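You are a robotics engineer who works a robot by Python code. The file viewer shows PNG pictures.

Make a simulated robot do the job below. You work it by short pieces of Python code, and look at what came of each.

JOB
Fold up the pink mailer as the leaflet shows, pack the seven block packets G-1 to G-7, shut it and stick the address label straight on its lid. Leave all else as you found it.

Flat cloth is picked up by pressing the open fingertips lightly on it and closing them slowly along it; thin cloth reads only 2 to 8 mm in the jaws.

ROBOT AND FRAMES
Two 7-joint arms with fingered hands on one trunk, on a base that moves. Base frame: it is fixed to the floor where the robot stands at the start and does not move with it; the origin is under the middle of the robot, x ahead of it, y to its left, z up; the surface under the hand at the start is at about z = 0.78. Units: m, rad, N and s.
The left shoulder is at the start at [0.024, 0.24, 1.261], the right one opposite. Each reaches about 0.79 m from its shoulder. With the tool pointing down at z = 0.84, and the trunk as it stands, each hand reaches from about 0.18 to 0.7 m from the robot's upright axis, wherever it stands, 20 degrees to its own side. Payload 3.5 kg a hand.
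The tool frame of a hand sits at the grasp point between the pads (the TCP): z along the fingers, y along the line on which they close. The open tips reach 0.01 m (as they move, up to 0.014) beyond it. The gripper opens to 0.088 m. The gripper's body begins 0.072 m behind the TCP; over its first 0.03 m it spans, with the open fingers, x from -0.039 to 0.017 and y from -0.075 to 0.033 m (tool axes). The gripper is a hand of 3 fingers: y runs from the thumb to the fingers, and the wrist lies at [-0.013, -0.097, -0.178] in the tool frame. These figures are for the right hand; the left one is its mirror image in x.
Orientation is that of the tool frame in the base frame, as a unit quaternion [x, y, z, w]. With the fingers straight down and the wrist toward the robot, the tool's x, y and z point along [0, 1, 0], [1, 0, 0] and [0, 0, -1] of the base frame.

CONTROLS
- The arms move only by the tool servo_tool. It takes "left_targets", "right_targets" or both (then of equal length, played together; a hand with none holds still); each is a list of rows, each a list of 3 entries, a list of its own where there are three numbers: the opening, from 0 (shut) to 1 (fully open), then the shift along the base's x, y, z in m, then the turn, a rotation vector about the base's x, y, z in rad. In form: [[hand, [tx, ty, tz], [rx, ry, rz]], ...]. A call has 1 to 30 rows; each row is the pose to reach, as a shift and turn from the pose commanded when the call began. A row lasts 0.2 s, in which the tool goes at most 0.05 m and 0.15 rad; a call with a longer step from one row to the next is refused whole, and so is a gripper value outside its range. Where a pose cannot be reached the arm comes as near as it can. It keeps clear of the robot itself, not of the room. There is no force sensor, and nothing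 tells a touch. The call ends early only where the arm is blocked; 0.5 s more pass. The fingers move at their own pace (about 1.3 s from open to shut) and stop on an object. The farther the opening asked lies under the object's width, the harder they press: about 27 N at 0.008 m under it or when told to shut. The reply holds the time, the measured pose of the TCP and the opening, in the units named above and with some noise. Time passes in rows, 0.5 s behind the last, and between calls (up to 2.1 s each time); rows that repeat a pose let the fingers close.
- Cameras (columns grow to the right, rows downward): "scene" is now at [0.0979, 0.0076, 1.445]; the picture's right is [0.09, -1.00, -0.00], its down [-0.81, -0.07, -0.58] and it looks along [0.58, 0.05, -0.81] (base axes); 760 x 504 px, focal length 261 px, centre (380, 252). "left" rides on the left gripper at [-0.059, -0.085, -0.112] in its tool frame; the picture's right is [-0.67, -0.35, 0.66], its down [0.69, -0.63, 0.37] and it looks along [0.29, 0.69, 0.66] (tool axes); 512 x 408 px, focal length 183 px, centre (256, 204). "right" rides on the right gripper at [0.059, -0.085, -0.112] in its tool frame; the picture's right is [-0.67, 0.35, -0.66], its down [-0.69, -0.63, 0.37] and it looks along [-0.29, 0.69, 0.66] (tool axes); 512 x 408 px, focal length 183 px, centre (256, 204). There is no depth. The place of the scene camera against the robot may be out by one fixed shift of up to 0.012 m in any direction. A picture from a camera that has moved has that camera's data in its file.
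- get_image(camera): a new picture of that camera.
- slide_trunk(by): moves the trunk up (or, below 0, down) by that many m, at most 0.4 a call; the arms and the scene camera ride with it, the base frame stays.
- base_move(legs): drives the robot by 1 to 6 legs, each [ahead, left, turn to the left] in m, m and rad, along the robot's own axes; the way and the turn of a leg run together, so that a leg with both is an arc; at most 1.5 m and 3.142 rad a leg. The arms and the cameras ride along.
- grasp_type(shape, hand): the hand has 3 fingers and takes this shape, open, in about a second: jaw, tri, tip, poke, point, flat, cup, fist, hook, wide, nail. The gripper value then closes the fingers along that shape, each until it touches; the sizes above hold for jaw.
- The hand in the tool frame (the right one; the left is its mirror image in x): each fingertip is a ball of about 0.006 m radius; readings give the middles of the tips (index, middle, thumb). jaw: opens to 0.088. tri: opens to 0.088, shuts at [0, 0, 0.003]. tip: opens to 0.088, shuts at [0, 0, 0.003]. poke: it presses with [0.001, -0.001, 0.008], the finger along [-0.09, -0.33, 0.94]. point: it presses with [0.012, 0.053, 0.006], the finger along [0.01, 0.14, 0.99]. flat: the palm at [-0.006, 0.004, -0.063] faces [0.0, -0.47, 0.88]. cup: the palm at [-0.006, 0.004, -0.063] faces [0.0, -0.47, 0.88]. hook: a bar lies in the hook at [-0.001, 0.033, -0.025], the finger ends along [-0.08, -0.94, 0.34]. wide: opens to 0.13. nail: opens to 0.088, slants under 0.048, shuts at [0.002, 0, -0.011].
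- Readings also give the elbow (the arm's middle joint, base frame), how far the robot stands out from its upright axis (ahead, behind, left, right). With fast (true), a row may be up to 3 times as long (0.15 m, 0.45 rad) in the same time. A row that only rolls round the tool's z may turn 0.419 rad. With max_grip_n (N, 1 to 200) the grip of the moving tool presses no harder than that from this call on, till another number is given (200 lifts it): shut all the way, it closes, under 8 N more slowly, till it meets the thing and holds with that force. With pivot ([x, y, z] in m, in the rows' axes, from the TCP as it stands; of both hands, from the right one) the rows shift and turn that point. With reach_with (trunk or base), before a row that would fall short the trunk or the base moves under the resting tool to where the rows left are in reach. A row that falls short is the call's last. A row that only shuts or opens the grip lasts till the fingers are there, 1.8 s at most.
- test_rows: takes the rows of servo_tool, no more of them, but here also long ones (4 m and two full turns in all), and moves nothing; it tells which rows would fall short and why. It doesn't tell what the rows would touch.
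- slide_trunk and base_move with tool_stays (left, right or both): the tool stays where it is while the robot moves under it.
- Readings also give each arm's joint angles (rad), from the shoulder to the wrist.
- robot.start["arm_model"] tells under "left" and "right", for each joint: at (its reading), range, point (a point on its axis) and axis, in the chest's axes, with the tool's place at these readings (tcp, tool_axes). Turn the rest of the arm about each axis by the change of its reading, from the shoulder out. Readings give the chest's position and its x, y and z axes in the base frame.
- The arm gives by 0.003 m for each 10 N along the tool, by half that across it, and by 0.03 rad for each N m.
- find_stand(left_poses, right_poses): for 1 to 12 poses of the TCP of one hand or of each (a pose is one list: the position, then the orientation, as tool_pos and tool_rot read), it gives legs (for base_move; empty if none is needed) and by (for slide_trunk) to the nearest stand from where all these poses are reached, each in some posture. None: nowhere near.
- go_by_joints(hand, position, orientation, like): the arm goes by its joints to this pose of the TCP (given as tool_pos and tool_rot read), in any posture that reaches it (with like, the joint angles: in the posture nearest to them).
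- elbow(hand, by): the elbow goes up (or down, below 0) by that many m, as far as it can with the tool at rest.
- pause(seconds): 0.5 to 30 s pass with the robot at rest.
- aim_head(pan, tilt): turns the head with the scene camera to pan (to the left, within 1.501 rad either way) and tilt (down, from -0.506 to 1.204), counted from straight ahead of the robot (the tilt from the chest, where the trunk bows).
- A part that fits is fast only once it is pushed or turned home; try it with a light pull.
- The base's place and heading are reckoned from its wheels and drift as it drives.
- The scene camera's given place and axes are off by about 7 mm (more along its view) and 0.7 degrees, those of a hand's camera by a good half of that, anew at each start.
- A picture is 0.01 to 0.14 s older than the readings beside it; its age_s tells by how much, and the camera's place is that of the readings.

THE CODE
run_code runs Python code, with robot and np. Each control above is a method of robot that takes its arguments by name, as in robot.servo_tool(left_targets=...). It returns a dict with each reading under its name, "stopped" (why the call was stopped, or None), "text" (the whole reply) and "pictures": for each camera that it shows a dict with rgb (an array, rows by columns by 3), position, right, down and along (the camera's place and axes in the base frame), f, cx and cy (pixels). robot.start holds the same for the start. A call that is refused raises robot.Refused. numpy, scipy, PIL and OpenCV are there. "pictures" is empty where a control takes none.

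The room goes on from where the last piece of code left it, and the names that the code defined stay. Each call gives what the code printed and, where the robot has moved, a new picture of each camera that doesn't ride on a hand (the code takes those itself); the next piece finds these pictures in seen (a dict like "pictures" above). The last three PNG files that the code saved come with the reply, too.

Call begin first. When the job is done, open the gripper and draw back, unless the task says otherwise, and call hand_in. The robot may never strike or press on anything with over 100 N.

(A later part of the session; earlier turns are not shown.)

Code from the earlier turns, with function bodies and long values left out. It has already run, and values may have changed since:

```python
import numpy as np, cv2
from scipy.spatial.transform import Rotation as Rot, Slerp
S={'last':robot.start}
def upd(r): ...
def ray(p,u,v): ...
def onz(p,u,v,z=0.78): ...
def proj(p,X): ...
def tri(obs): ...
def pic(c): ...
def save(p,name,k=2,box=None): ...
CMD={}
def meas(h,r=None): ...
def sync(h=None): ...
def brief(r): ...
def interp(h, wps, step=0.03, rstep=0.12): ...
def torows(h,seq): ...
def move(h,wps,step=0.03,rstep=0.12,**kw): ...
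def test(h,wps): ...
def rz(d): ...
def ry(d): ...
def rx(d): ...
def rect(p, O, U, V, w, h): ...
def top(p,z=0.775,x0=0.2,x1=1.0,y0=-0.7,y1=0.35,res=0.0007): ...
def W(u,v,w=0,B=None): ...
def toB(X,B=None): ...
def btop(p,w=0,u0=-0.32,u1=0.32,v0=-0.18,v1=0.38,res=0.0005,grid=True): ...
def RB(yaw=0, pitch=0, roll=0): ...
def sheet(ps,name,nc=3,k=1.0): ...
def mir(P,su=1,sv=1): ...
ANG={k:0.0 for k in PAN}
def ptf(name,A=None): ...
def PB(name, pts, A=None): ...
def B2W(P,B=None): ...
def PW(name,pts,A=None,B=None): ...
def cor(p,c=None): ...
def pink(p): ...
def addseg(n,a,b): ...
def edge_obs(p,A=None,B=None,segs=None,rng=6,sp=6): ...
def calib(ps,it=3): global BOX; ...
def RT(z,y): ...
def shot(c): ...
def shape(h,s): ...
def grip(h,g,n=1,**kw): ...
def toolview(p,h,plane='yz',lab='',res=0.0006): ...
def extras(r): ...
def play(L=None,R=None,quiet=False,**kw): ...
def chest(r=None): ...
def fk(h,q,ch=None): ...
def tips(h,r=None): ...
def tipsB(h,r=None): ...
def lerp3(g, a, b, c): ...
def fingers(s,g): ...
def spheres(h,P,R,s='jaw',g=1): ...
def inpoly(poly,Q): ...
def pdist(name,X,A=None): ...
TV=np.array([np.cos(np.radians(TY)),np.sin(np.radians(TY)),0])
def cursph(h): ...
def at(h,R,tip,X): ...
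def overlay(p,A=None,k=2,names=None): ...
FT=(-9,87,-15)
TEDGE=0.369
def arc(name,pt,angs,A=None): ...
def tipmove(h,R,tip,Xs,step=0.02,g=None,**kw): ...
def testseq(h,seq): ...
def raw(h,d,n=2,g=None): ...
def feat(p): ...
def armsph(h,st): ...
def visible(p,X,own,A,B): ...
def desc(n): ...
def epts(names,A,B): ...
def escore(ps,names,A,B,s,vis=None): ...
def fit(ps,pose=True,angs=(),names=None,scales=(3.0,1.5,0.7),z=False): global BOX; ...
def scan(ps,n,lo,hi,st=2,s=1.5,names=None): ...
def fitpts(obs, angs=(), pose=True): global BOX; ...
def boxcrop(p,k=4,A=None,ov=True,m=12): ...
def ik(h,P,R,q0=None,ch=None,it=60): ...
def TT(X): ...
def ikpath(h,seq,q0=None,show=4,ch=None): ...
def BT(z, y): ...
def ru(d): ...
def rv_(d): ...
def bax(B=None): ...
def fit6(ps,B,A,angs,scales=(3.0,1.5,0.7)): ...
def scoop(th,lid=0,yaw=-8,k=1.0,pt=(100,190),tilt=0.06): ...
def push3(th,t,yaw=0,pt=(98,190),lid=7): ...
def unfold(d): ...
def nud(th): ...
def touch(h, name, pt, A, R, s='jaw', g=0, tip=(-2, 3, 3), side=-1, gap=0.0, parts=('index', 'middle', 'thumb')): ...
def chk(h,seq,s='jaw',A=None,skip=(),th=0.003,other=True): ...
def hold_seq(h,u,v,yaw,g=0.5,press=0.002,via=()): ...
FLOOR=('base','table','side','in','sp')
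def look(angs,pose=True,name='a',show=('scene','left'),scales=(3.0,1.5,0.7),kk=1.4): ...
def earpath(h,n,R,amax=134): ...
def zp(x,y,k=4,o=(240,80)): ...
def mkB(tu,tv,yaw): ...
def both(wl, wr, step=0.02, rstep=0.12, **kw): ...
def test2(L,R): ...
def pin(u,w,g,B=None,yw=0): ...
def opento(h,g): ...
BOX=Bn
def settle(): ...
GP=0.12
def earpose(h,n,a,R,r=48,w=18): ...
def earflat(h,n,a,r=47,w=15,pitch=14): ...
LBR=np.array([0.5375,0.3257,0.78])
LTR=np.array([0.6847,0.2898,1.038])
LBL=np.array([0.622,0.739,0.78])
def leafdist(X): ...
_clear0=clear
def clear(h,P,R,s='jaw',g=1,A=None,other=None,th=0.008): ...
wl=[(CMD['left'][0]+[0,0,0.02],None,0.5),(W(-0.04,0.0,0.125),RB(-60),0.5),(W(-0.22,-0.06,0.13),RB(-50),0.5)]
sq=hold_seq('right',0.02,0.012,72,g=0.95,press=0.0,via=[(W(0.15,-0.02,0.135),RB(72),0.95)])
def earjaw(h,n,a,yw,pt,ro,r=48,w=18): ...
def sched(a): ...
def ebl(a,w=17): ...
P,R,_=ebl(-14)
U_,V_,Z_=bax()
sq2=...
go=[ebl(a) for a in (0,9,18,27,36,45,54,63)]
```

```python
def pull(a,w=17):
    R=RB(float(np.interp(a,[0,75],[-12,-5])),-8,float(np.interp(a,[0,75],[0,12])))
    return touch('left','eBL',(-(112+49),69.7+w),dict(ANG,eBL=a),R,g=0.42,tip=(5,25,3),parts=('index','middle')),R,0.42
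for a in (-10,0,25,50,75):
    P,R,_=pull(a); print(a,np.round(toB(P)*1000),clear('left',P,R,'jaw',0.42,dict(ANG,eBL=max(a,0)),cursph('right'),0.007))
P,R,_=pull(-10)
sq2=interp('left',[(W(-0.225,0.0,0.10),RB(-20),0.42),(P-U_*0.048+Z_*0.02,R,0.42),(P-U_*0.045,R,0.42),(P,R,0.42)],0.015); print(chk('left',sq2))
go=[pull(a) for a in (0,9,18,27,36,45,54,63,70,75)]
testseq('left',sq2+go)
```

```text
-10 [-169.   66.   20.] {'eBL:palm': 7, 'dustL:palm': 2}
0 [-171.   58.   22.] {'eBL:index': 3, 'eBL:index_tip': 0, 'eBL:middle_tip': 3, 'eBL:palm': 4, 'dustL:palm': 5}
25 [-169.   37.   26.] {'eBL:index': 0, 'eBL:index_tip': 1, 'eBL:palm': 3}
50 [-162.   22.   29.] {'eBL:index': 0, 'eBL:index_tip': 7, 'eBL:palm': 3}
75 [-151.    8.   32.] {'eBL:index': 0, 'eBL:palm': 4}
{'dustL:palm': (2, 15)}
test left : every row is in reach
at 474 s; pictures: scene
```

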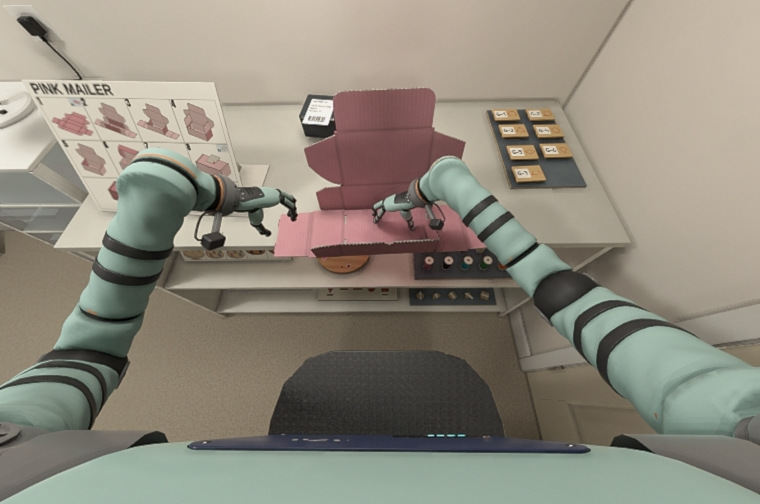

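```python
def pull(a,w=20):
    R=RB(float(np.interp(a,[0,75],[-10,0])),-6,float(np.interp(a,[0,75],[0,-14])))
    return touch('left','eBL',(-(112+50),69.7+w),dict(ANG,eBL=a),R,g=0.42,tip=(5,25,3),parts=('index','middle')),R,0.42
for a in (-10,25,50,75):
    P,R,_=pull(a); print(a,np.round(toB(P)*1000),clear('left',P,R,'jaw',0.42,dict(ANG,eBL=max(a,0)),cursph('right'),0.005))
P,R,_=pull(-10); opento('left',0.42)
sq2=interp('left',[(W(-0.225,0.0,0.10),RB(-20),0.42),(P-U_*0.048+Z_*0.02,R,0.42),(P-U_*0.045,R,0.42),(P,R,0.42)],0.015)
r=play(L=sq2); p1=shot('left')
r=move('left',[pull(a) for a in (0,9,18,27,36,45,54,63,70,75)],step=0.008)
ANG.update(eBL=70,back=84); _=look(['back','lid','eBL'],show=('scene','right'))
```

```text
-10 [-169.   67.   22.] {'dustL:palm': 2}
25 [-169.   36.   27.] {'eBL:index': 4, 'eBL:index_tip': 0}
50 [-157.   17.   31.] {'eBL:index': 5, 'eBL:index_tip': 0}
75 [-138.    3.   33.] {'eBL:index': 5, 'eBL:index_tip': 0}
t=478.9 stop=None
  l pos=[0.5098 0.1402 0.8075] err(mm)=[ 0.6 -1.2  2.1] rerr=[ 0.002 -0.006  0.   ] w=0.0368
  r pos=[ 0.4321 -0.0388  0.7916] err(mm)=[0.7 0.5 8.3] rerr=[ 0.017 -0.014  0.003] w=0.079
t=483.0 stop=None
  l pos=[0.4427 0.1181 0.8163] err(mm)=[ 0.  -0.5  0.3] rerr=[ 0.003 -0.002  0.002] w=0.0368
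  r pos=[ 0.4319 -0.0385  0.7915] err(mm)=[0.5 0.8 8.2] rerr=[ 0.017 -0.014  0.004] w=0.0759
fit [ 0.4225 -0.019   0.7833] -6.81 {'back': 83.3, 'lid': 3.1, 'eBL': 69.7} score 0.279
at 484 s; pictures: scene, a.png
```

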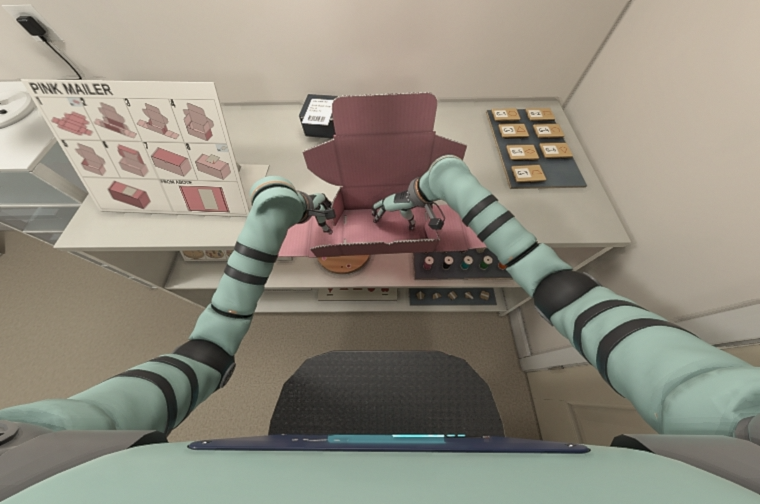

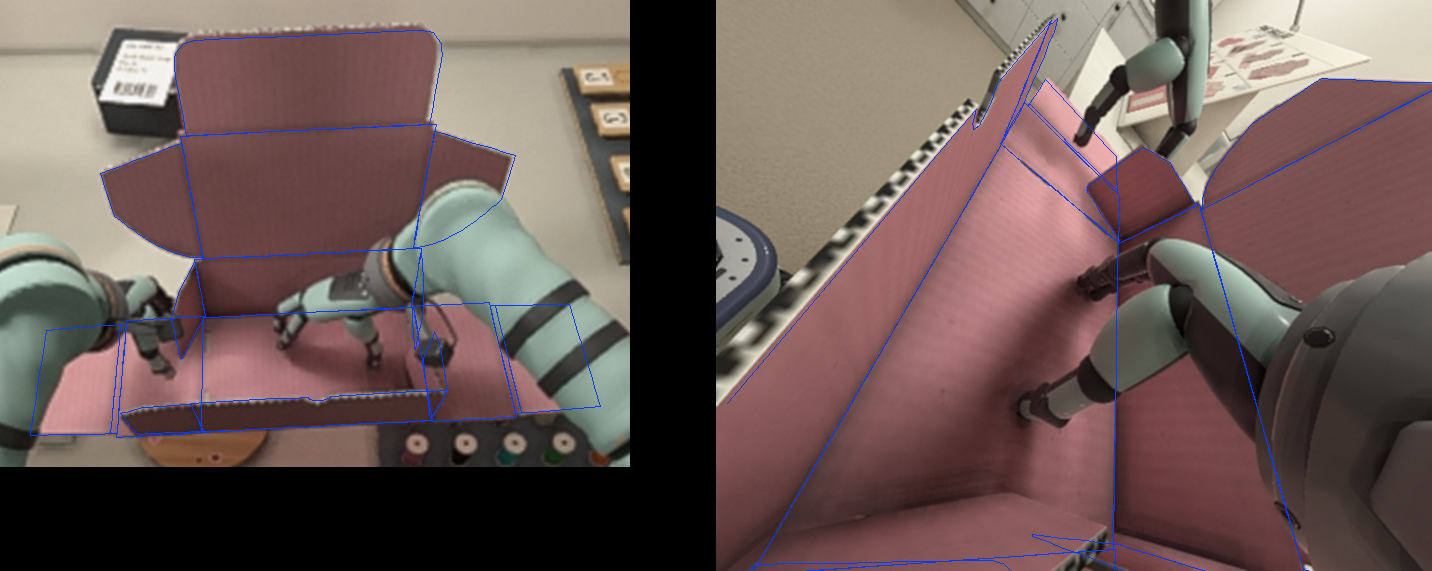

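```python
ANG['back']=85
R0_=pull(75)[1]; R1_=RB(*sched(85)); sl=Slerp([0,1],Rot.concatenate([R0_,R1_])); mid=[]
for t in np.linspace(0.1,1,10):
    g=float(np.interp(t,[0,0.6],[0.42,GP])); R=sl(t); a=75+10*t
    mid.append((touch('left','eBL',(-(112+50-2*t),69.7+20-3*t),dict(ANG,eBL=a),R,g=g,tip=(5*(1-t)-2*t,6.5+43.5*g-5*t,3)),R,g))
go=[ebl(a,w=16) for a in (94,103,112,121,129,135,139,139)]
print(chk('left',mid+go,A=dict(ANG,eBL=170),th=0.006))
assert testseq('left',mid+go)
r=move('left',mid+go,step=0.01,rstep=0.12); print(r['left_grip_width'])
ANG.update(eBL=133,back=81); look(['back','eBL'],name=None); ANG['back']=85
P,R,_=ebl(72)
r=move('left',[ebl(a,w=14) for a in (128,118,108,98,88,78)]+[(P-U_*0.03+Z_*0.01-V_*0.02,R,GP)],step=0.012)
ANG.update(eBL=86,back=79); _=look(['back','lid','eBL','front'],show=('scene','right'))
```

```text
{'sideL:thumb_tip': (3, 10), 'table:thumb_tip': (5, 10), 'base:thumb_tip': (3, 13)}
test left : every row is in reach
t=491.7 stop=None
  l pos=[0.4556 0.0715 0.8035] err(mm)=[0.1 0.4 2.1] rerr=[-0.005 -0.003 -0.001] w=0.0107
  r pos=[ 0.4321 -0.0385  0.7915] err(mm)=[0.7 0.8 8.2] rerr=[ 0.015 -0.014  0.001] w=0.0749
0.0107
fit [ 0.4234 -0.018   0.7833] -6.58 {'back': 77.8, 'eBL': 134.1} score 0.336
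t=496.8 stop=None
  l pos=[0.4529 0.1581 0.814 ] err(mm)=[ 1.  -0.5  0.8] rerr=[ 0.002  0.    -0.005] w=0.0104
  r pos=[ 0.4321 -0.0385  0.7914] err(mm)=[0.7 0.8 8.1] rerr=[ 0.015 -0.014  0.001] w=0.0744
fit [ 0.4226 -0.018   0.7833] -7.01 {'back': 77.9, 'lid': 2.1, 'eBL': 85.9, 'front': 80.8} score 0.296
at 497 s; pictures: scene, a.png
```

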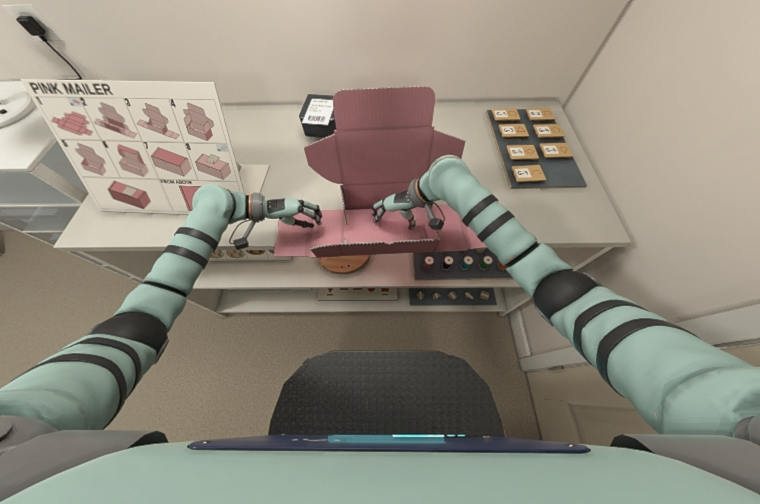

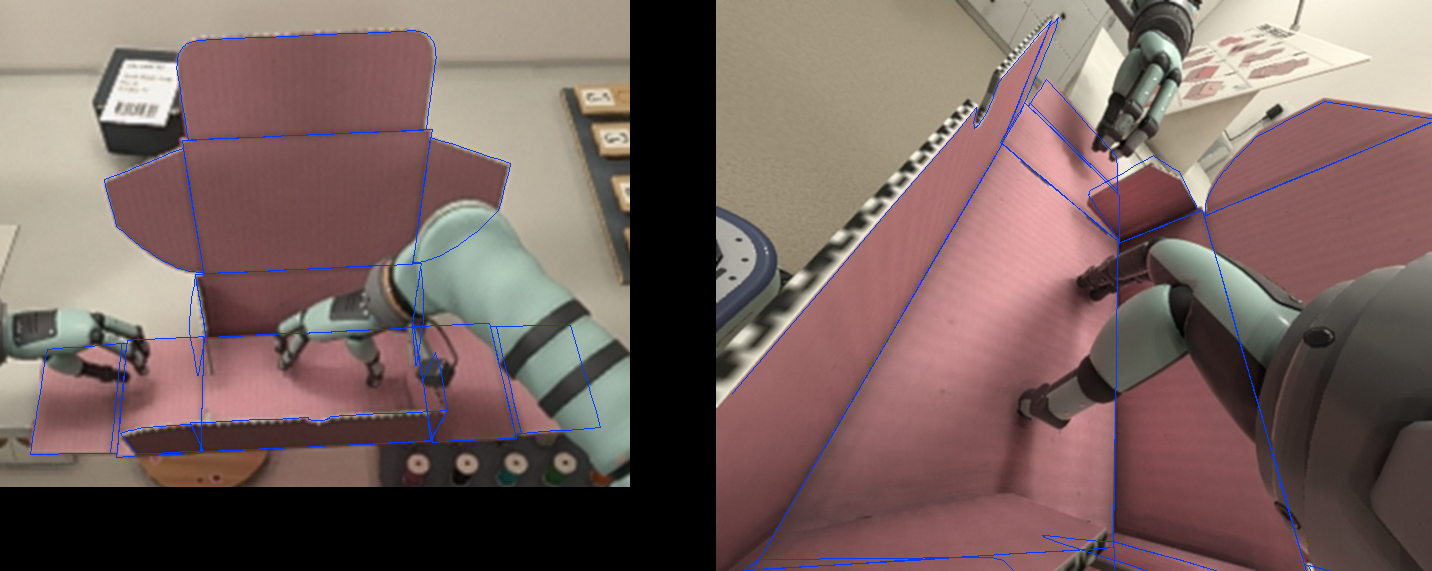

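```python
ps=list(S['ps'].values()); ANG['eBL']=100; fit(ps,angs=['eBL'],pose=False,scales=(1.5,0.7))
sq=interp('left',[(W(-0.225,0.0,0.06),None,GP),(W(-0.23,-0.15,0.07),RB(-50,14),GP)],0.02); print(chk('left',sq)); assert testseq('left',sq); r=play(L=sq,quiet=True)
opento('left',0.5); shape('left','flat'); upd(robot.pause(seconds=0.6)); print(S['last']['left_fingertips'])
ANG['front']=83; P,R,_=earflat('left','eFL',-18); sq2=interp('left',[(P+[0,0,0.01]-bax()[1]*0.02,R,1),(P,R,1)],0.02); print(chk('left',sq2,'flat'))
ANG['front']=86; go=[earflat('left','eFL',a) for a in (0,9,18,27,36,45,54,63)]
assert testseq('left',sq2+go+[earflat('left','eFL',a) for a in (80,100,120,130)])
r=play(L=sq2,quiet=True); r=move('left',go,step=0.008); print(tipsB('left'))
ANG.update(eFL=60); _=look(['front','eFL'],show=('scene','right'))
```

```text
fit [ 0.4226 -0.018   0.7833] -7.01 {'eBL': 98.0} score 0.309
{}
test left : every row is in reach
[[-0.0093, 0.081, -0.0211], [0.0084, 0.0887, -0.0165], [-0.0351, 0.0468, -0.0391]]
{}
test left : every row is in reach
t=511.6 stop=None
  l pos=[0.3867 0.2023 0.7669] err(mm)=[-0.2 -1.5  1.6] rerr=[-0.002 -0.007 -0.004] w=0.0
  r pos=[ 0.4322 -0.0386  0.7925] err(mm)=[0.8 0.7 9.2] rerr=[ 0.015 -0.014  0.003] w=0.0757
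[[-141.   -52.6   23.9]
 [-137.5  -33.1   24.4]
 [-169.2  -85.7   33. ]]
fit [ 0.4214 -0.0175  0.7833] -7.25 {'front': 89.2, 'eFL': 62.9} score 0.342
at 512 s; pictures: scene, a.png
```

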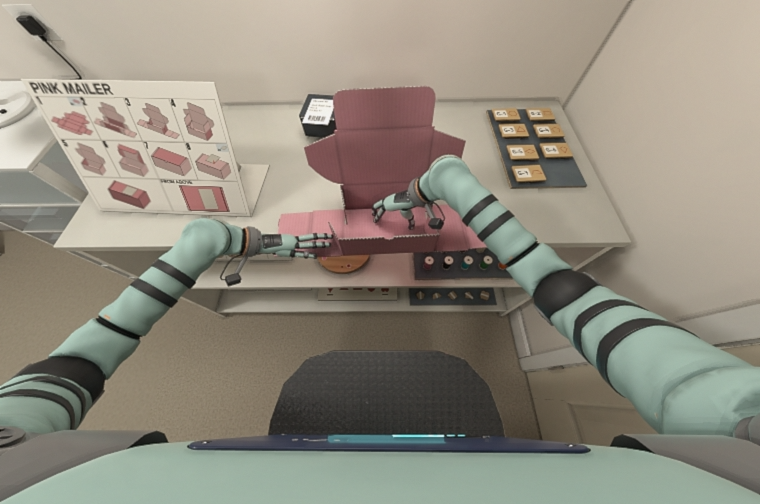

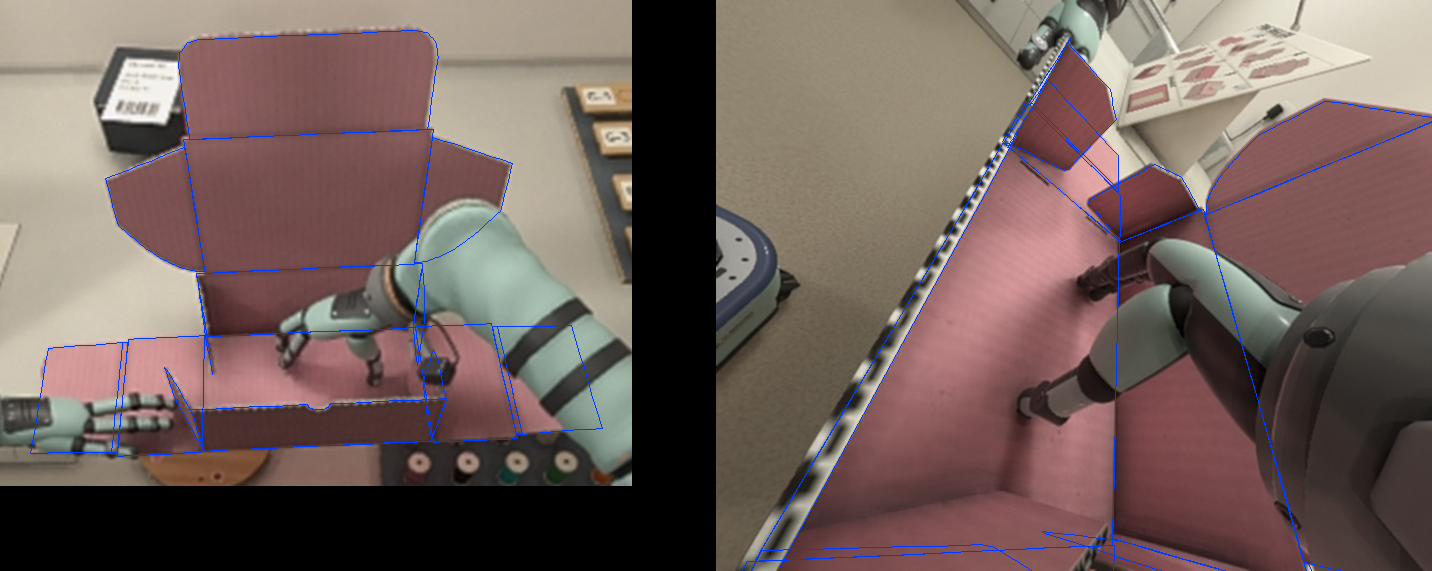

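```python
ANG['front']=90
r=move('left',[earflat('left','eFL',a,w=w) for a,w in ((72,19),(81,18),(90,17),(99,16),(108,15),(117,14),(125,13),(130,13),(130,13))],step=0.008); print(tipsB('left'))
P,R,_=earflat('left','eFL',70)
r=move('left',[earflat('left','eFL',a,w=12) for a in (122,114,106,98,88,78,70)]+[(P-bax()[0]*0.035+[0,0,0.015],R,1)],step=0.012)
ANG.update(eFL=88,front=83); ps=[shot(c) for c in ('scene','left','right')]
for n in ('eFL','eFR','eBR','eBL'): scan(ps,n,76,110,1,s=0.7)
_=look(['front','eFL','eFR','eBR','eBL','back'],show=('scene','right','left'),scales=(1.5,0.7))
```

```text
t=518.0 stop=None
  l pos=[0.4372 0.1495 0.7621] err(mm)=[2.2 1.2 1.4] rerr=[-0.006 -0.001  0.003] w=0.0
  r pos=[ 0.432  -0.0387  0.792 ] err(mm)=[0.6 0.6 8.7] rerr=[ 0.008 -0.01   0.004] w=0.0744
[[-102.8  -40.8   19.2]
 [ -88.   -27.7   18.1]
 [-145.2  -50.6   28.4]]
t=520.9 stop=None
  l pos=[0.4003 0.2358 0.7794] err(mm)=[0.4 0.8 1.7] rerr=[ 0.002 -0.003  0.001] w=0.0
  r pos=[ 0.4321 -0.0388  0.7923] err(mm)=[0.7 0.5 9. ] rerr=[ 0.015 -0.014  0.003] w=0.0751
scan eFL 90.0 0.452 median 0.35
scan eFR 76.0 0.252 median 0.199
scan eBR 84.0 0.115 median 0.075
scan eBL 101.0 0.474 median 0.305
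fit [ 0.4218 -0.016   0.7833] -7.09 {'front': 86.0, 'eFL': 90.0, 'eFR': 76.0, 'eBR': 84.0, 'eBL': 100.7, 'back': 77.8} score 0.382
at 524 s; pictures: scene, a.png
```

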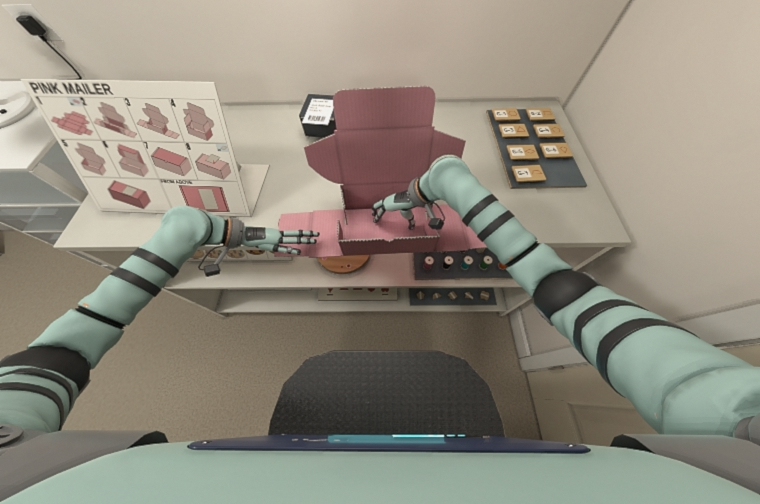

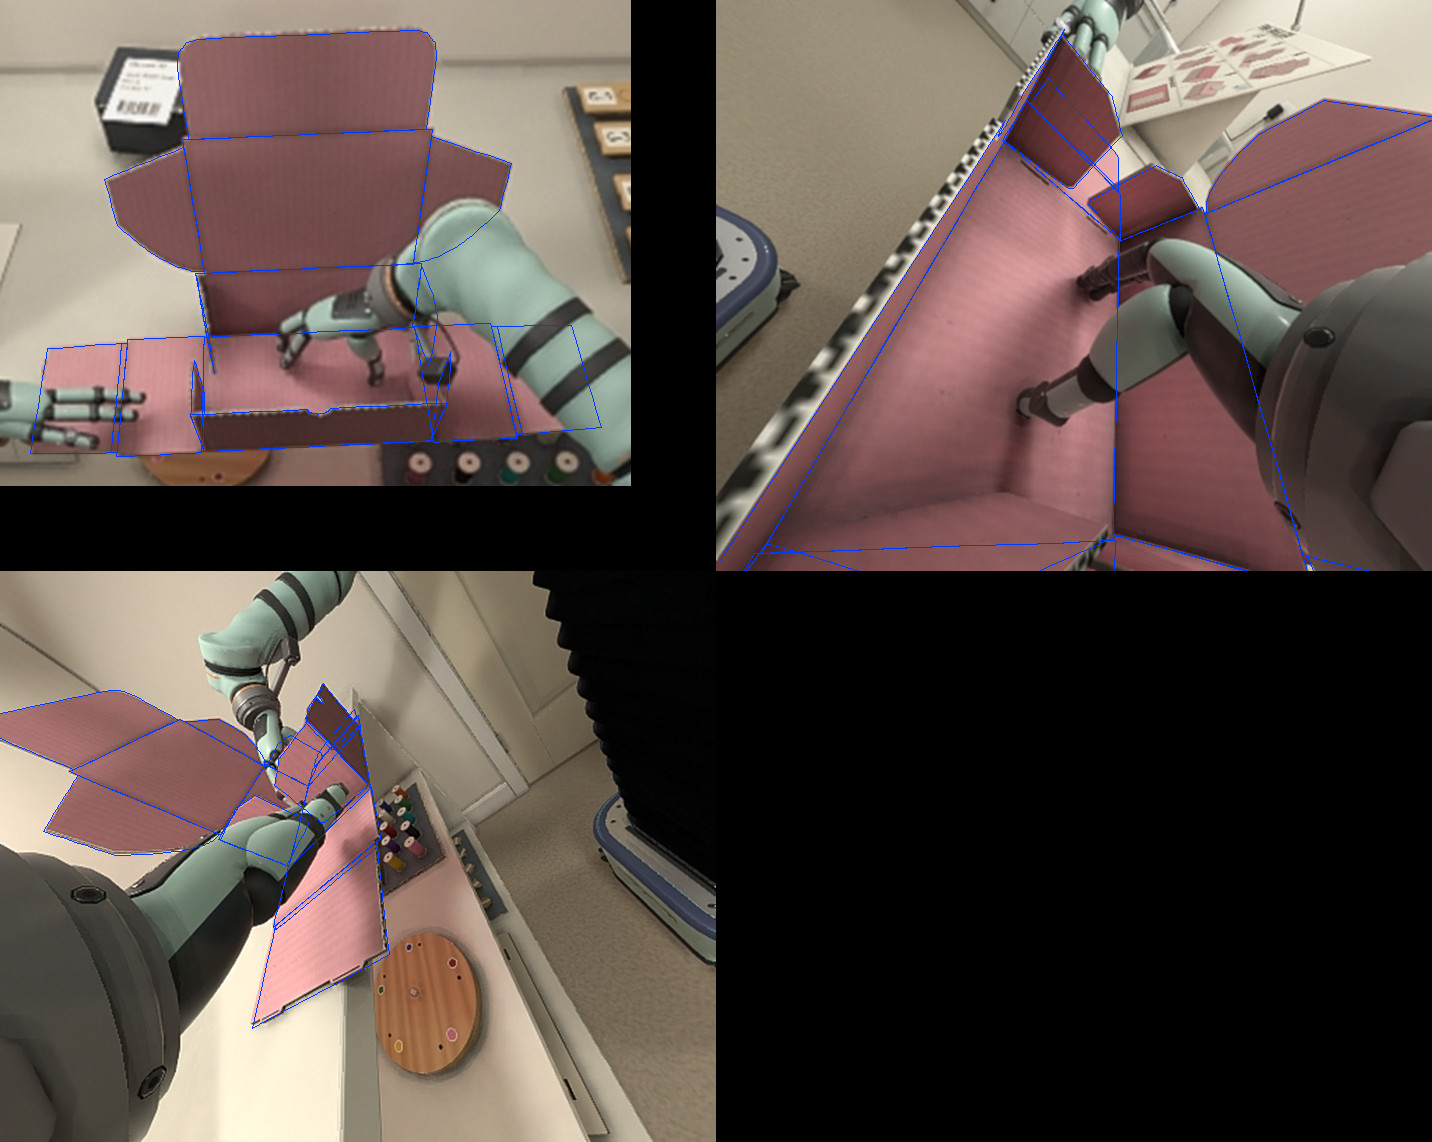

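```python
ANG.update(eFR=100,eBR=95)
def vedge(u): U_,V_,_=bax(); return (TEDGE-BOX['c']@TV-u*(U_@TV))/(V_@TV)
print(vedge(-0.19),vedge(0.19))
def sidepose(h,a,v,r=68,yw=45,pitch=24):
    s=1 if h=='right' else -1; n='side'+('R' if s>0 else 'L'); R=RB(s*yw,pitch)
    return at(h,R,FT,PW(n,(s*(114.5+r),v,-8),dict(ANG,**{n:a}))[0]),R,1
path=[sidepose('left',a,v) for a,v in ((-14,-57),(-5,-57),(5,-57),(15,-56),(25,-54),(35,-52),(45,-50),(55,-48),(65,-46),(75,-45),(83,-45),(89,-45),(89,-45))]
for (P,R,_),a in zip(path[::3],(0,15,45,75,89)): print(a,clear('left',P,R,'flat',1,dict(ANG,sideL=a),cursph('right'),0.007))
P,R,_=path[0]; U_,V_,Z_=bax()
sq2=interp('left',[(CMD['left'][0]+Z_*0.02-U_*0.01,None,1),(P-V_*0.045+Z_*0.06,R,1),(P-V_*0.045,R,1),(P,R,1)],0.015); print(chk('left',sq2,'flat'))
assert testseq('left',sq2+path)
r=play(L=sq2); print(tipsB('left'))
r=move('left',path[1:],step=0.01); print(tipsB('left'))
ANG.update(sideL=88); _=look(['sideL','inL','front','back'],show=('scene','right'))
```

```text
-0.039112460323375356 -0.05908750262899193
0 {'sideL:middle': 5, 'spL:middle': 7}
15 {'sideL:index': 7, 'sideL:index_tip': 0, 'sideL:middle': -4, 'sideL:middle_tip': -2, 'spL:middle': -4, 'spL:middle_tip': 2, 'inL:middle': -2}
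45 {'sideL:index': 2, 'sideL:index_tip': -5, 'sideL:middle': 3, 'sideL:middle_tip': 0, 'spL:middle': 4, 'spL:middle_tip': 5, 'inL:middle': 5}
75 {'sideL:index': 2, 'sideL:index_tip': -6, 'sideL:middle_tip': 0, 'spL:index': 6, 'spL:index_tip': 6}
89 {'front:index_tip': 4, 'eFL:index_tip': -4, 'eFL:middle_tip': 4, 'sideL:index': 4, 'sideL:index_tip': -6, 'sideL:middle_tip': 0, 'spL:index_tip': 6}
{}
test left : every row is in reach
t=530.0 stop=None
  l pos=[0.3367 0.2202 0.7115] err(mm)=[ 1.7 -0.3  1.5] rerr=[-0.001  0.    -0.002] w=0.0
  r pos=[ 0.4322 -0.0388  0.7921] err(mm)=[0.8 0.5 8.8] rerr=[ 0.013 -0.013 -0.001] w=0.0745
[[-171.1  -74.   -19.5]
 [-177.   -55.   -19.2]
 [-179.9 -117.4  -16.5]]
t=534.8 stop=None
  l pos=[0.3413 0.1671 0.8048] err(mm)=[1.1 2.5 2.7] rerr=[-0.007 -0.001 -0.   ] w=0.0
  r pos=[ 0.4319 -0.0385  0.7922] err(mm)=[0.5 0.8 8.9] rerr=[ 0.015 -0.016  0.001] w=0.0745
[[-119.5  -61.8   72.1]
 [-125.6  -43.3   72.6]
 [-128.1 -106.3   77. ]]
fit [ 0.4212 -0.017   0.7833] -7.3 {'sideL': 89.8, 'inL': 0.6, 'front': 87.1, 'back': 77.5} score 0.385
at 536 s; pictures: scene, a.png
```

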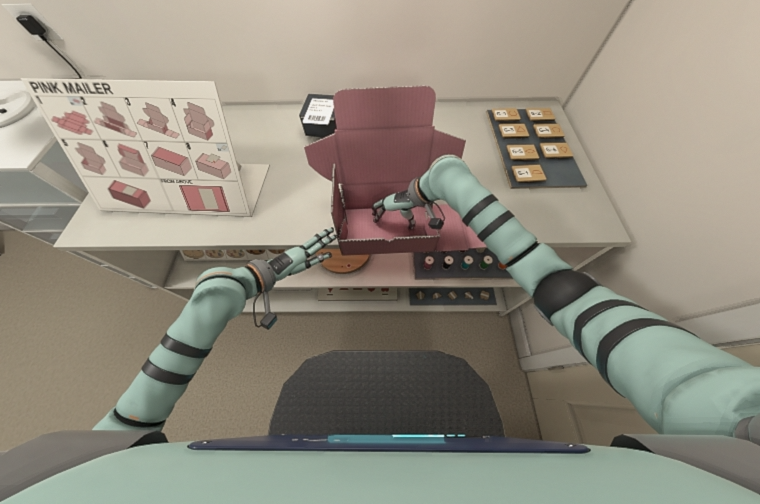

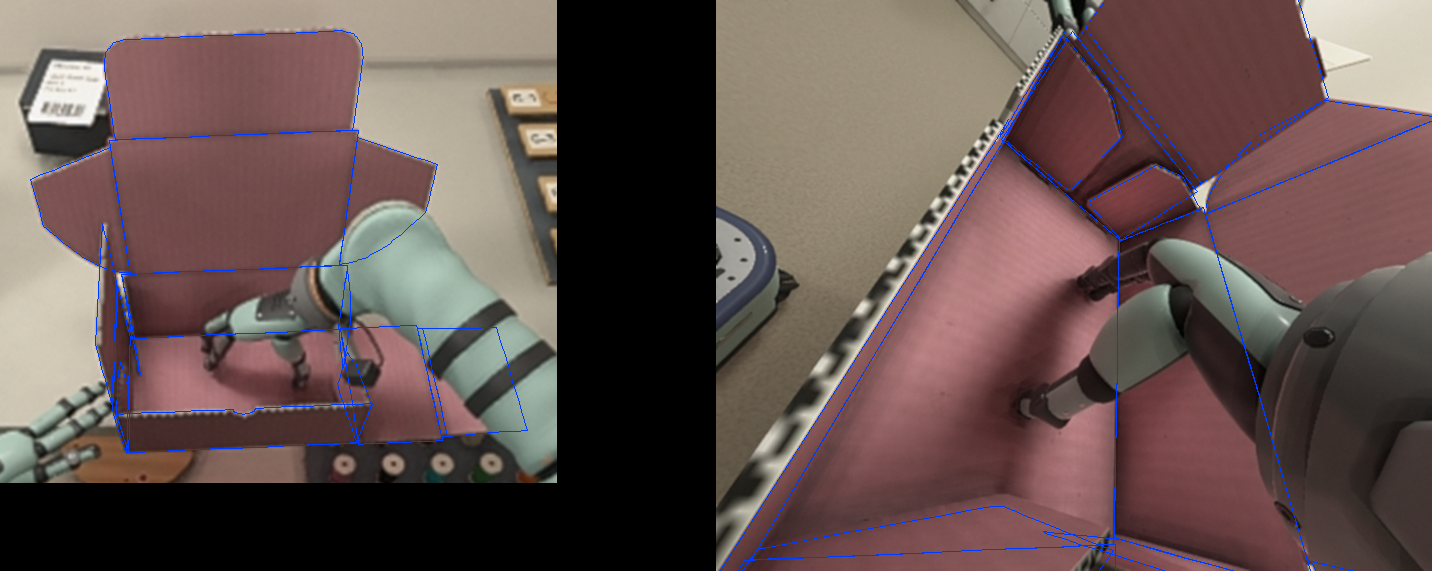

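```python
r=move('left',[sidepose('left',a,-45) for a in (80,70,60,48,38)],step=0.012,quiet=True)
r=move('left',[(CMD['left'][0]-V_*0.06-U_*0.02,None),(CMD['left'][0]-V_*0.09-U_*0.02+Z_*0.12,None)],step=0.02,quiet=True); shape('left','jaw')
ANG['sideL']=56; look(['sideL','inL','front'],name=None)
P0,R0h,_=CMD['right']; U_,V_,Z_=bax()
r=move('right',[(P0+Z_*0.012,None,None,2),(P0+Z_*0.022,None)],quiet=True)
tv=toB(tips('right'))[2]; d=(-0.0697+0.006-0.010)-tv[1]; print(tv,d)
P1=CMD['right'][0].copy()
print(clear('right',P1+V_*(d+0.010),R0h,'jaw',0.95,th=0.006))
r=move('right',[(P1+V_*(d+0.015),None),(P1+V_*d,None,None,4),(P1+V_*(d+0.03),None),(P1+V_*(d+0.04)+Z_*0.10,None)],step=0.015)
BOX['c']=W(0,-0.007); BOX['yaw']-=2
_=look(['sideL','front','back','eFR','eBR'],show=('scene','left')); print(TT(BOX['c']),vedge(-0.19),vedge(0.19))
```

```text
fit [ 0.4211 -0.0172  0.7833] -7.08 {'sideL': 56.2, 'inL': 1.1, 'front': 86.8} score 0.364
[ 0.0662 -0.0037  0.0204] -0.06998497521997543
{'front:thumb': 4, 'front:thumb_tip': 3}
t=551.0 stop=None
  l pos=[0.2608 0.2448 0.89  ] err(mm)=[1.1 1.  0.2] rerr=[ 0.    -0.002  0.   ] w=0.0821
  r pos=[ 0.3981 -0.0363  0.9058] err(mm)=[-3.5 -0.7  0.5] rerr=[ 0.002 -0.002  0.003] w=0.0847
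fit [ 0.4148 -0.0174  0.7833] -8.37 {'sideL': 55.6, 'front': 86.3, 'back': 76.7, 'eFR': 101.7, 'eBR': 93.6} score 0.393
[-0.056  0.411  0.783] -0.03665988870873143 -0.048162241288265246
at 552 s; pictures: scene, a.png
```

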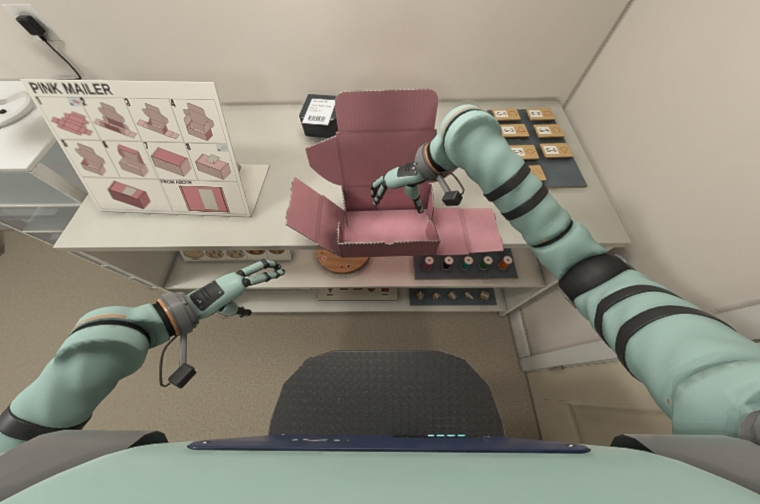

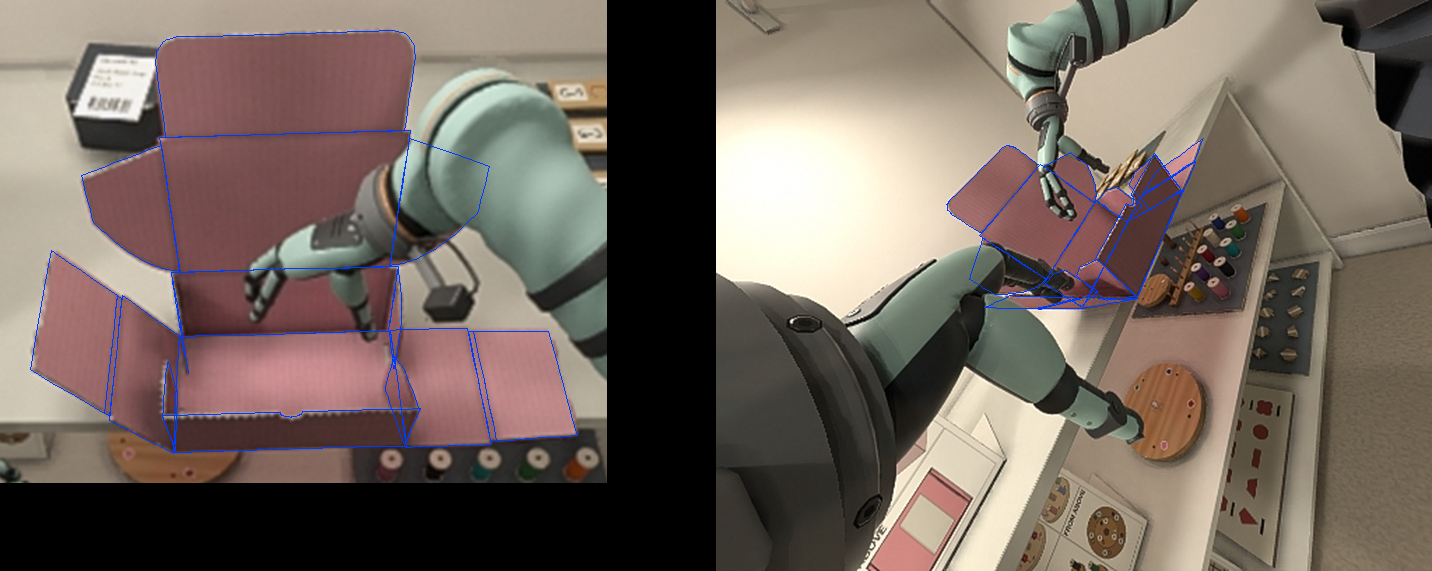

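```python
sq=interp('right',[(W(0.10,-0.05,0.14),RB(60),0.95),(W(0.24,-0.15,0.10),RB(50,15),0.95)],0.025); print(chk('right',sq)); assert testseq('right',sq); r=play(R=sq,quiet=True); shape('right','flat')
upd(robot.pause(seconds=0.5)); sync('left'); print(opento('left',0.7))
sq=hold_seq('left',-0.045,0.015,-58,g=0.7,press=0.0,via=[(W(-0.12,-0.14,0.15),RB(-50),0.7),(W(-0.05,-0.06,0.13),RB(-58),0.7)]); print(chk('left',sq,skip=('base','table'),th=0.006)); assert testseq('left',sq)
r=play(L=sq); print(tipsB('left'),TT(r['left_elbow']))
def sidepose(h,a,v,r=68,yw=45,pitch=24):
    s=1 if h=='right' else -1; n='side'+('R' if s>0 else 'L'); R=RB(s*yw,pitch)
    off=8+6*np.clip(a/60,0,1)
    return at(h,R,FT,PW(n,(s*(114.5+r),v,-off),dict(ANG,**{n:a}))[0]),R,1
path=[sidepose('right',a,v) for a,v in ((-14,-60),(-5,-60),(5,-60),(15,-58),(25,-55),(35,-52),(45,-50),(55,-48),(65,-46),(75,-45),(83,-45),(90,-45),(91,-45))]
P,R,_=path[0]; U_,V_,Z_=bax(); print(clear('right',P,R,'flat',1,th=0.008))
sq2=interp('right',[(P-V_*0.045+Z_*0.06,R,1),(P-V_*0.045,R,1),(P,R,1)],0.015); print(chk('right',sq2,'flat'))
assert testseq('right',sq2+path)
r=play(R=sq2); print(tipsB('right'))
r=move('right',path[1:],step=0.01); print(tipsB('right'))
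ANG.update(sideR=88); _=look(['sideR','inR','front','back','eFR','eBR'],show=('scene','left'))
```

```text
{}
test right : every row is in reach
0.0622
{}
test left : left hand would fall short: row 1, 2, 3, 4, 5, 6, 7 (row 1: joint 4 at its end (1 is at the shoulder); short by 0.012 m and 0.035 rad; another posture of the arm reaches the last pose; with reach_with the robot looks for a place from which the rows are in reach)
Traceback (most recent call last):
  File "code86", line 4, in <module>
    sq=hold_seq('left',-0.045,0.015,-58,g=0.7,press=0.0,via=[(W(-0.12,-0.14,0.15),RB(-50),0.7),(W(-0.05,-0.06,0.13),RB(-58),0.7)]); print(chk('left',sq,skip=('base','table'),th=0.006)); assert testseq('left',sq)
                                                                                                                                                                                                 ~~~~~~~^^^^^^^^^^^
AssertionError
at 560 s; pictures: scene
```

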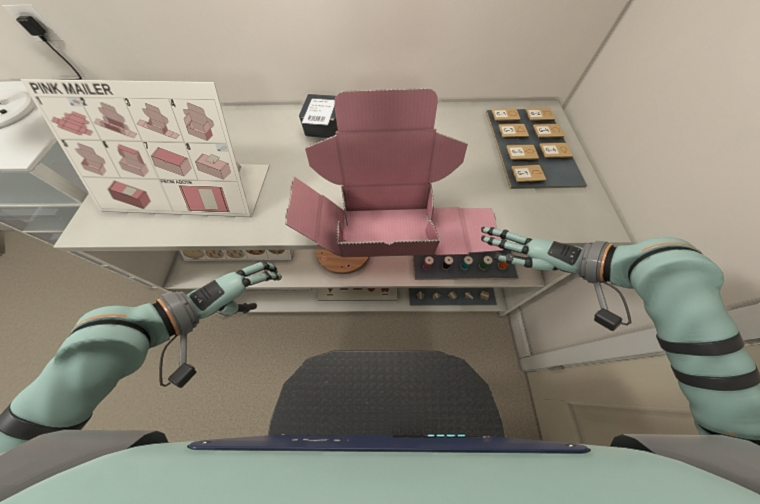

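```python
print(np.round(toB(CMD['left'][0])*1000))
sq=hold_seq('left',-0.045,0.015,-58,g=0.7,press=0.0,via=[(W(-0.17,-0.14,0.11),RB(-47,22),0.7),(W(-0.08,-0.09,0.135),RB(-55,12),0.7),(W(-0.05,-0.04,0.13),RB(-58),0.7)]); print(chk('left',sq,skip=('base','table'),th=0.006)); assert testseq('left',sq)
r=play(L=sq); print(tipsB('left'),TT(r['left_elbow']))
def sidepose(h,a,v,r=68,yw=45,pitch=24):
    s=1 if h=='right' else -1; n='side'+('R' if s>0 else 'L'); R=RB(s*yw,pitch)
    off=8+6*np.clip(a/60,0,1)
    return at(h,R,FT,PW(n,(s*(114.5+r),v,-off),dict(ANG,**{n:a}))[0]),R,1
path=[sidepose('right',a,v) for a,v in ((-14,-60),(-5,-60),(5,-60),(15,-58),(25,-55),(35,-52),(45,-50),(55,-48),(65,-46),(75,-45),(83,-45),(90,-45),(91,-45))]
P,R,_=path[0]; U_,V_,Z_=bax(); print(clear('right',P,R,'flat',1,th=0.008))
sq2=interp('right',[(P-V_*0.045+Z_*0.06,R,1),(P-V_*0.045,R,1),(P,R,1)],0.015); print(chk('right',sq2,'flat'))
assert testseq('right',sq2+path)
r=play(R=sq2); print(tipsB('right'))
r=move('right',path[1:],step=0.01); print(tipsB('right'))
ANG.update(sideR=88); _=look(['sideR','inR','front','back','eFR','eBR'],show=('scene','left'))
```

```text
[-236. -192.  107.]
{}
test left : every row is in reach
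t=565.5 stop=None
  l pos=[0.4383 0.0219 0.7924] err(mm)=[ 2.1 -3.   9.1] rerr=[-0.007 -0.004  0.002] w=0.0614
  r pos=[ 0.2316 -0.233   0.8835] err(mm)=[0.2 0.  0.2] rerr=[ 0.001 -0.002 -0.   ] w=0.0
[[ -9.6  32.8   5. ]
 [-15.9  45.    6.2]
 [-75.8  -2.2   6.7]] [-0.372  0.16   0.95 ]
{'sideR:middle': 6, 'table:middle_tip': 6}
{}
test right : every row is in reach
t=568.9 stop=None
  l pos=[0.4388 0.0235 0.7927] err(mm)=[ 2.6 -1.4  9.4] rerr=[-0.009 -0.008 -0.002] w=0.0628
  r pos=[ 0.2636 -0.2222  0.7106] err(mm)=[-1.6 -0.3  0.6] rerr=[ 0.002 -0.002  0.   ] w=0.0
[[ 170.8  -79.3  -18. ]
 [ 177.9  -61.   -21.7]
 [ 181.4 -125.1  -17.5]]
t=573.6 stop=None
  l pos=[0.4373 0.0204 0.7919] err(mm)=[ 1.1 -4.5  8.6] rerr=[-0.003 -0.005  0.005] w=0.0608
  r pos=[ 0.284  -0.1759  0.8029] err(mm)=[-3.5 -2.5  0.5] rerr=[ 0.002 -0.002 -0.002] w=0.0
[[ 124.   -66.9   70.5]
 [ 130.1  -46.1   73.2]
 [ 132.7 -111.5   74.8]]
fit [ 0.419  -0.0201  0.7833] -5.26 {'sideR': 89.3, 'inR': 3.0, 'front': 87.4, 'back': 78.0, 'eFR': 102.9, 'eBR': 94.6} score 0.39
at 574 s; pictures: scene, a.png
```

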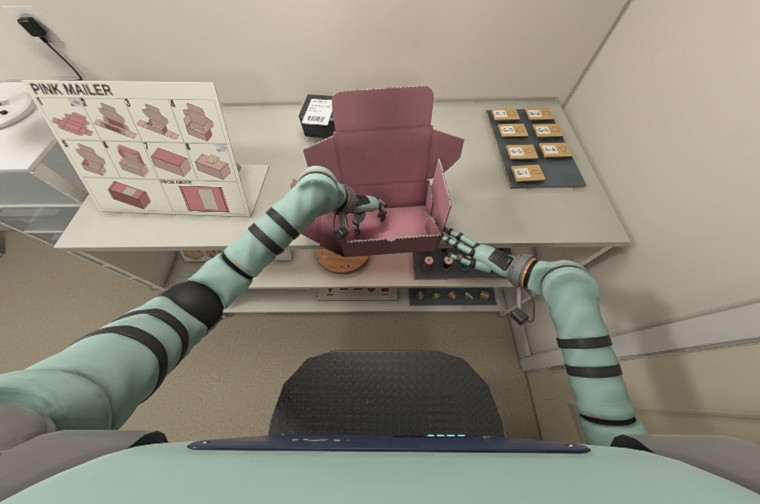

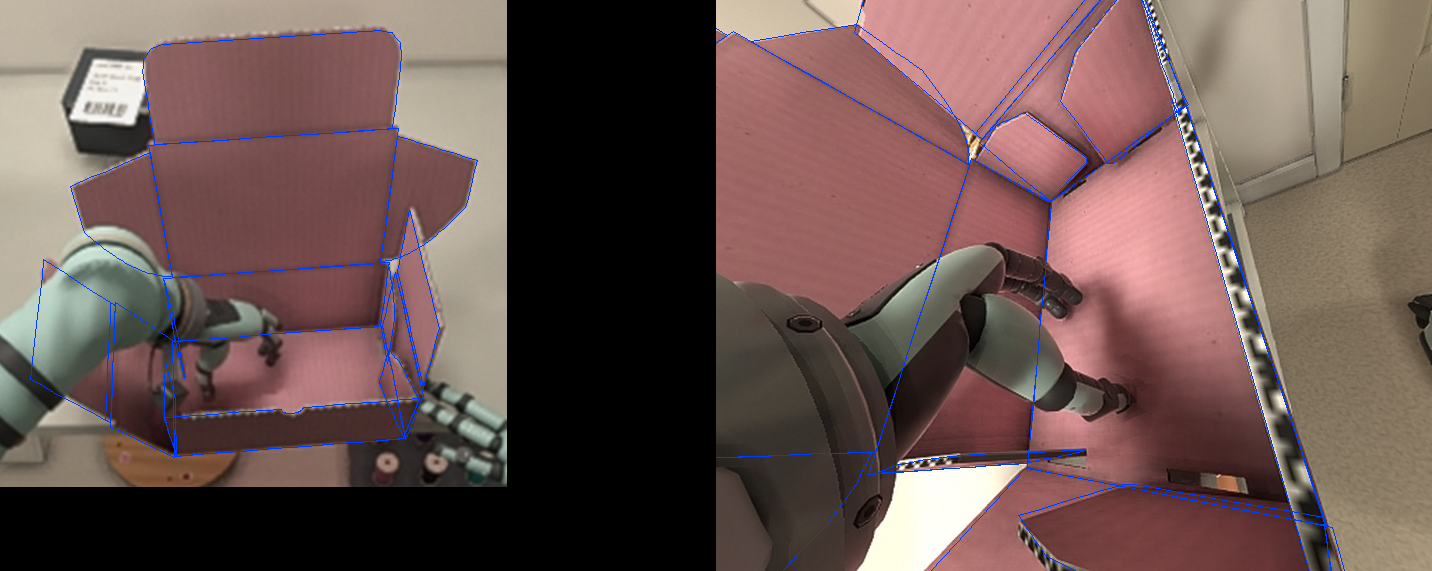

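```python
r=move('right',[sidepose('right',a,-48) for a in (80,70,60,50,42)],step=0.012,quiet=True)
U_,V_,Z_=bax()
r=move('right',[(CMD['right'][0]+U_*0.04,None),(CMD['right'][0]+U_*0.09+Z_*0.06+V_*0.03,None)],step=0.02,quiet=True); shape('right','jaw'); upd(robot.pause(seconds=0.5)); sync('right')
ANG.update(sideR=56); look(['sideR','inR','front'],name=None)
def rollA(h,side,phi): n='R' if h=='right' else 'L'; return dict(ANG,**{'side'+n:side,'sp'+n:phi/2,'in'+n:phi/2})
def rollpose(h,side,phi,pitch,r=50,v=0,yw=88,thumb=None,bias=0):
    s=1 if h=='right' else -1; n='R' if s>0 else 'L'; A=rollA(h,side,phi); R=RB(s*yw,pitch)
    X=PB('in'+n,(s*(203.5+r),v,-7.8),A)[0]*1000; X[0]-=s*bias
    if thumb is None: g=0.85
    else: g=float(np.clip(((thumb-s*X[0])/np.cos(np.radians(pitch))-13)/87,0,0.85))
    return at(h,R,(-2,6.5+43.5*g,3),B2W(X/1000)),R,g
RP=[(46,0,40,None),(56,0,40,None),(66,4,40,None),(76,8,40,None),(84,11,40,None),(90,15,38,None),(90,28,35,None),(90,42,32,None),(90,56,28,None),(90,70,24,None),(90,84,20,140),(90,98,17,125),(90,110,15,123),(90,122,13,122.5),(90,134,10,122.5),(90,146,7,122.5),(90,158,4,122.5),(90,168,2,122.5),(90,176,0,122.5)]
for sd,ph,pt,th in RP:
    P,R,g=rollpose('right',sd,ph,pt,thumb=th); print(sd,ph,round(g,2),np.round(toB(P)*1000),clear('right',P,R,'jaw',g,rollA('right',max(sd,56),ph),cursph('left'),0.005))
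```

```text
fit [ 0.4214 -0.021   0.7833] -3.7 {'sideR': 46.1, 'inR': -1.3, 'front': 85.6} score 0.35
46 0 0.85 [252.  -3.  69.] {}
56 0 0.85 [234.  -3.  85.] {'inR:index': 2, 'inR:index_tip': 0, 'inR:middle': -6, 'inR:middle_tip': -6}
66 4 0.85 [210.  -3. 100.] {'inR:index_tip': 0, 'inR:middle': -4, 'inR:middle_tip': -5}
76 8 0.85 [184.  -3. 110.] {'inR:index_tip': 0, 'inR:middle': 1, 'inR:middle_tip': -2}
84 11 0.85 [162.  -3. 113.] {'inR:index_tip': 0, 'inR:middle': 4, 'inR:middle_tip': 0}
90 15 0.85 [144.  -3. 115.] {'inR:index_tip': 0, 'inR:middle_tip': 0}
90 28 0.85 [134.  -3. 114.] {'inR:index_tip': 0, 'inR:middle_tip': 0}
90 42 0.85 [123.  -3. 110.] {'inR:index_tip': 0, 'inR:middle_tip': 0}
90 56 0.85 [114.  -3. 105.] {'inR:index_tip': 0, 'inR:middle_tip': 0}
90 70 0.85 [108.  -3.  97.] {'inR:index_tip': 0, 'inR:middle_tip': 0}
90 84 0.81 [102.  -3.  89.] {'inR:index_tip': 0, 'inR:middle_tip': 0}
90 98 0.64 [93. -3. 81.] {'sideR:thumb_tip': 3, 'inR:index_tip': 0, 'inR:middle_tip': 0}
90 110 0.6 [92. -3. 71.] {'sideR:thumb_tip': 1, 'inR:index_tip': 0, 'inR:middle_tip': 0}
90 122 0.56 [93. -3. 62.] {'sideR:thumb_tip': 1, 'inR:index_tip': 0, 'inR:middle_tip': 0}
90 134 0.49 [95. -3. 54.] {'sideR:thumb_tip': 0, 'inR:index_tip': 0, 'inR:middle_tip': 0}
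90 146 0.41 [99. -3. 48.] {'sideR:thumb_tip': 0, 'inR:index_tip': 0, 'inR:middle_tip': 0}
90 158 0.31 [103.  -3.  42.] {'sideR:thumb_tip': 0, 'inR:index_tip': 0, 'inR:middle_tip': 0}
90 168 0.22 [107.  -3.  39.] {'eFR:index_tip': 1, 'sideR:thumb_tip': 0, 'inR:index_tip': 0, 'inR:middle_tip': 0}
90 176 0.14 [110.  -2.  37.] {'eFR:index': 2, 'eFR:index_tip': -5, 'eBR:middle_tip': 4, 'sideR:thumb_tip': 0, 'inR:index_tip': 0, 'inR:middle_tip': 0}
at 580 s; pictures: scene
```

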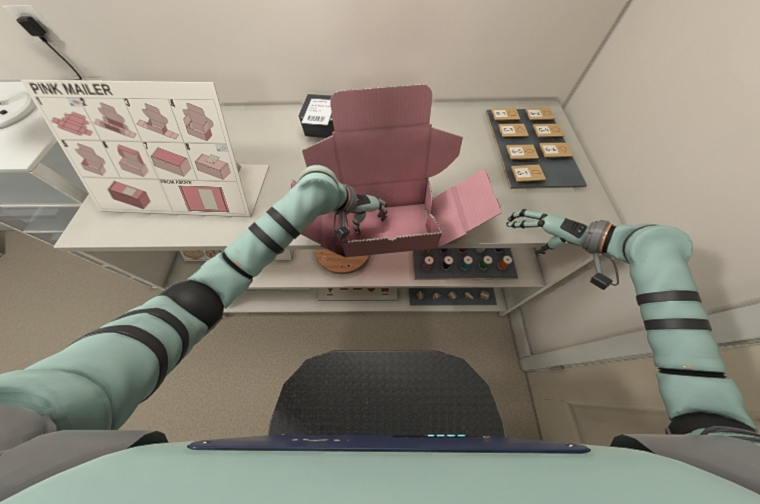

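```python
opento('right',0.85)
P,R,g=rollpose('right',33,0,40); U_,V_,Z_=bax()
sq2=interp('right',[(P+U_*0.035+Z_*0.01,R,g),(P,R,g)],0.02); print(chk('right',sq2),clear('right',P,R,'jaw',g,th=0.02))
path=[rollpose('right',sd,ph,pt,thumb=th) for sd,ph,pt,th in [(40,0,40,None)]+RP[:11]]
assert testseq('right',sq2+path)
r=play(R=sq2); print(r['stands out'])
r=move('right',path[:6],step=0.01); ANG.update(sideR=84,spR=5,inR=5); look(['sideR','spR','inR'],name=None)
path=[rollpose('right',sd,ph,pt,thumb=th) for sd,ph,pt,th in RP[5:11]]
r=move('right',path,step=0.008); print(tipsB('right'))
ANG.update(sideR=90,spR=42,inR=40); _=look(['sideR','spR','inR','front','back'],show=('scene','left','right'))
```

```text
{} {'inR:middle': 15, 'table:thumb_tip': 10}
test right : right hand would fall short: row 7, 8, 9, 10 (row 7: the arm is stretched; short by 0.013 m and 0.105 rad; another posture of the arm reaches the last pose; with reach_with the robot looks for a place from which the rows are in reach)
Traceback (most recent call last):
  File "code89", line 6, in <module>
    assert testseq('right',sq2+path)
           ~~~~~~~^^^^^^^^^^^^^^^^^^
AssertionError
at 581 s; pictures: scene
```

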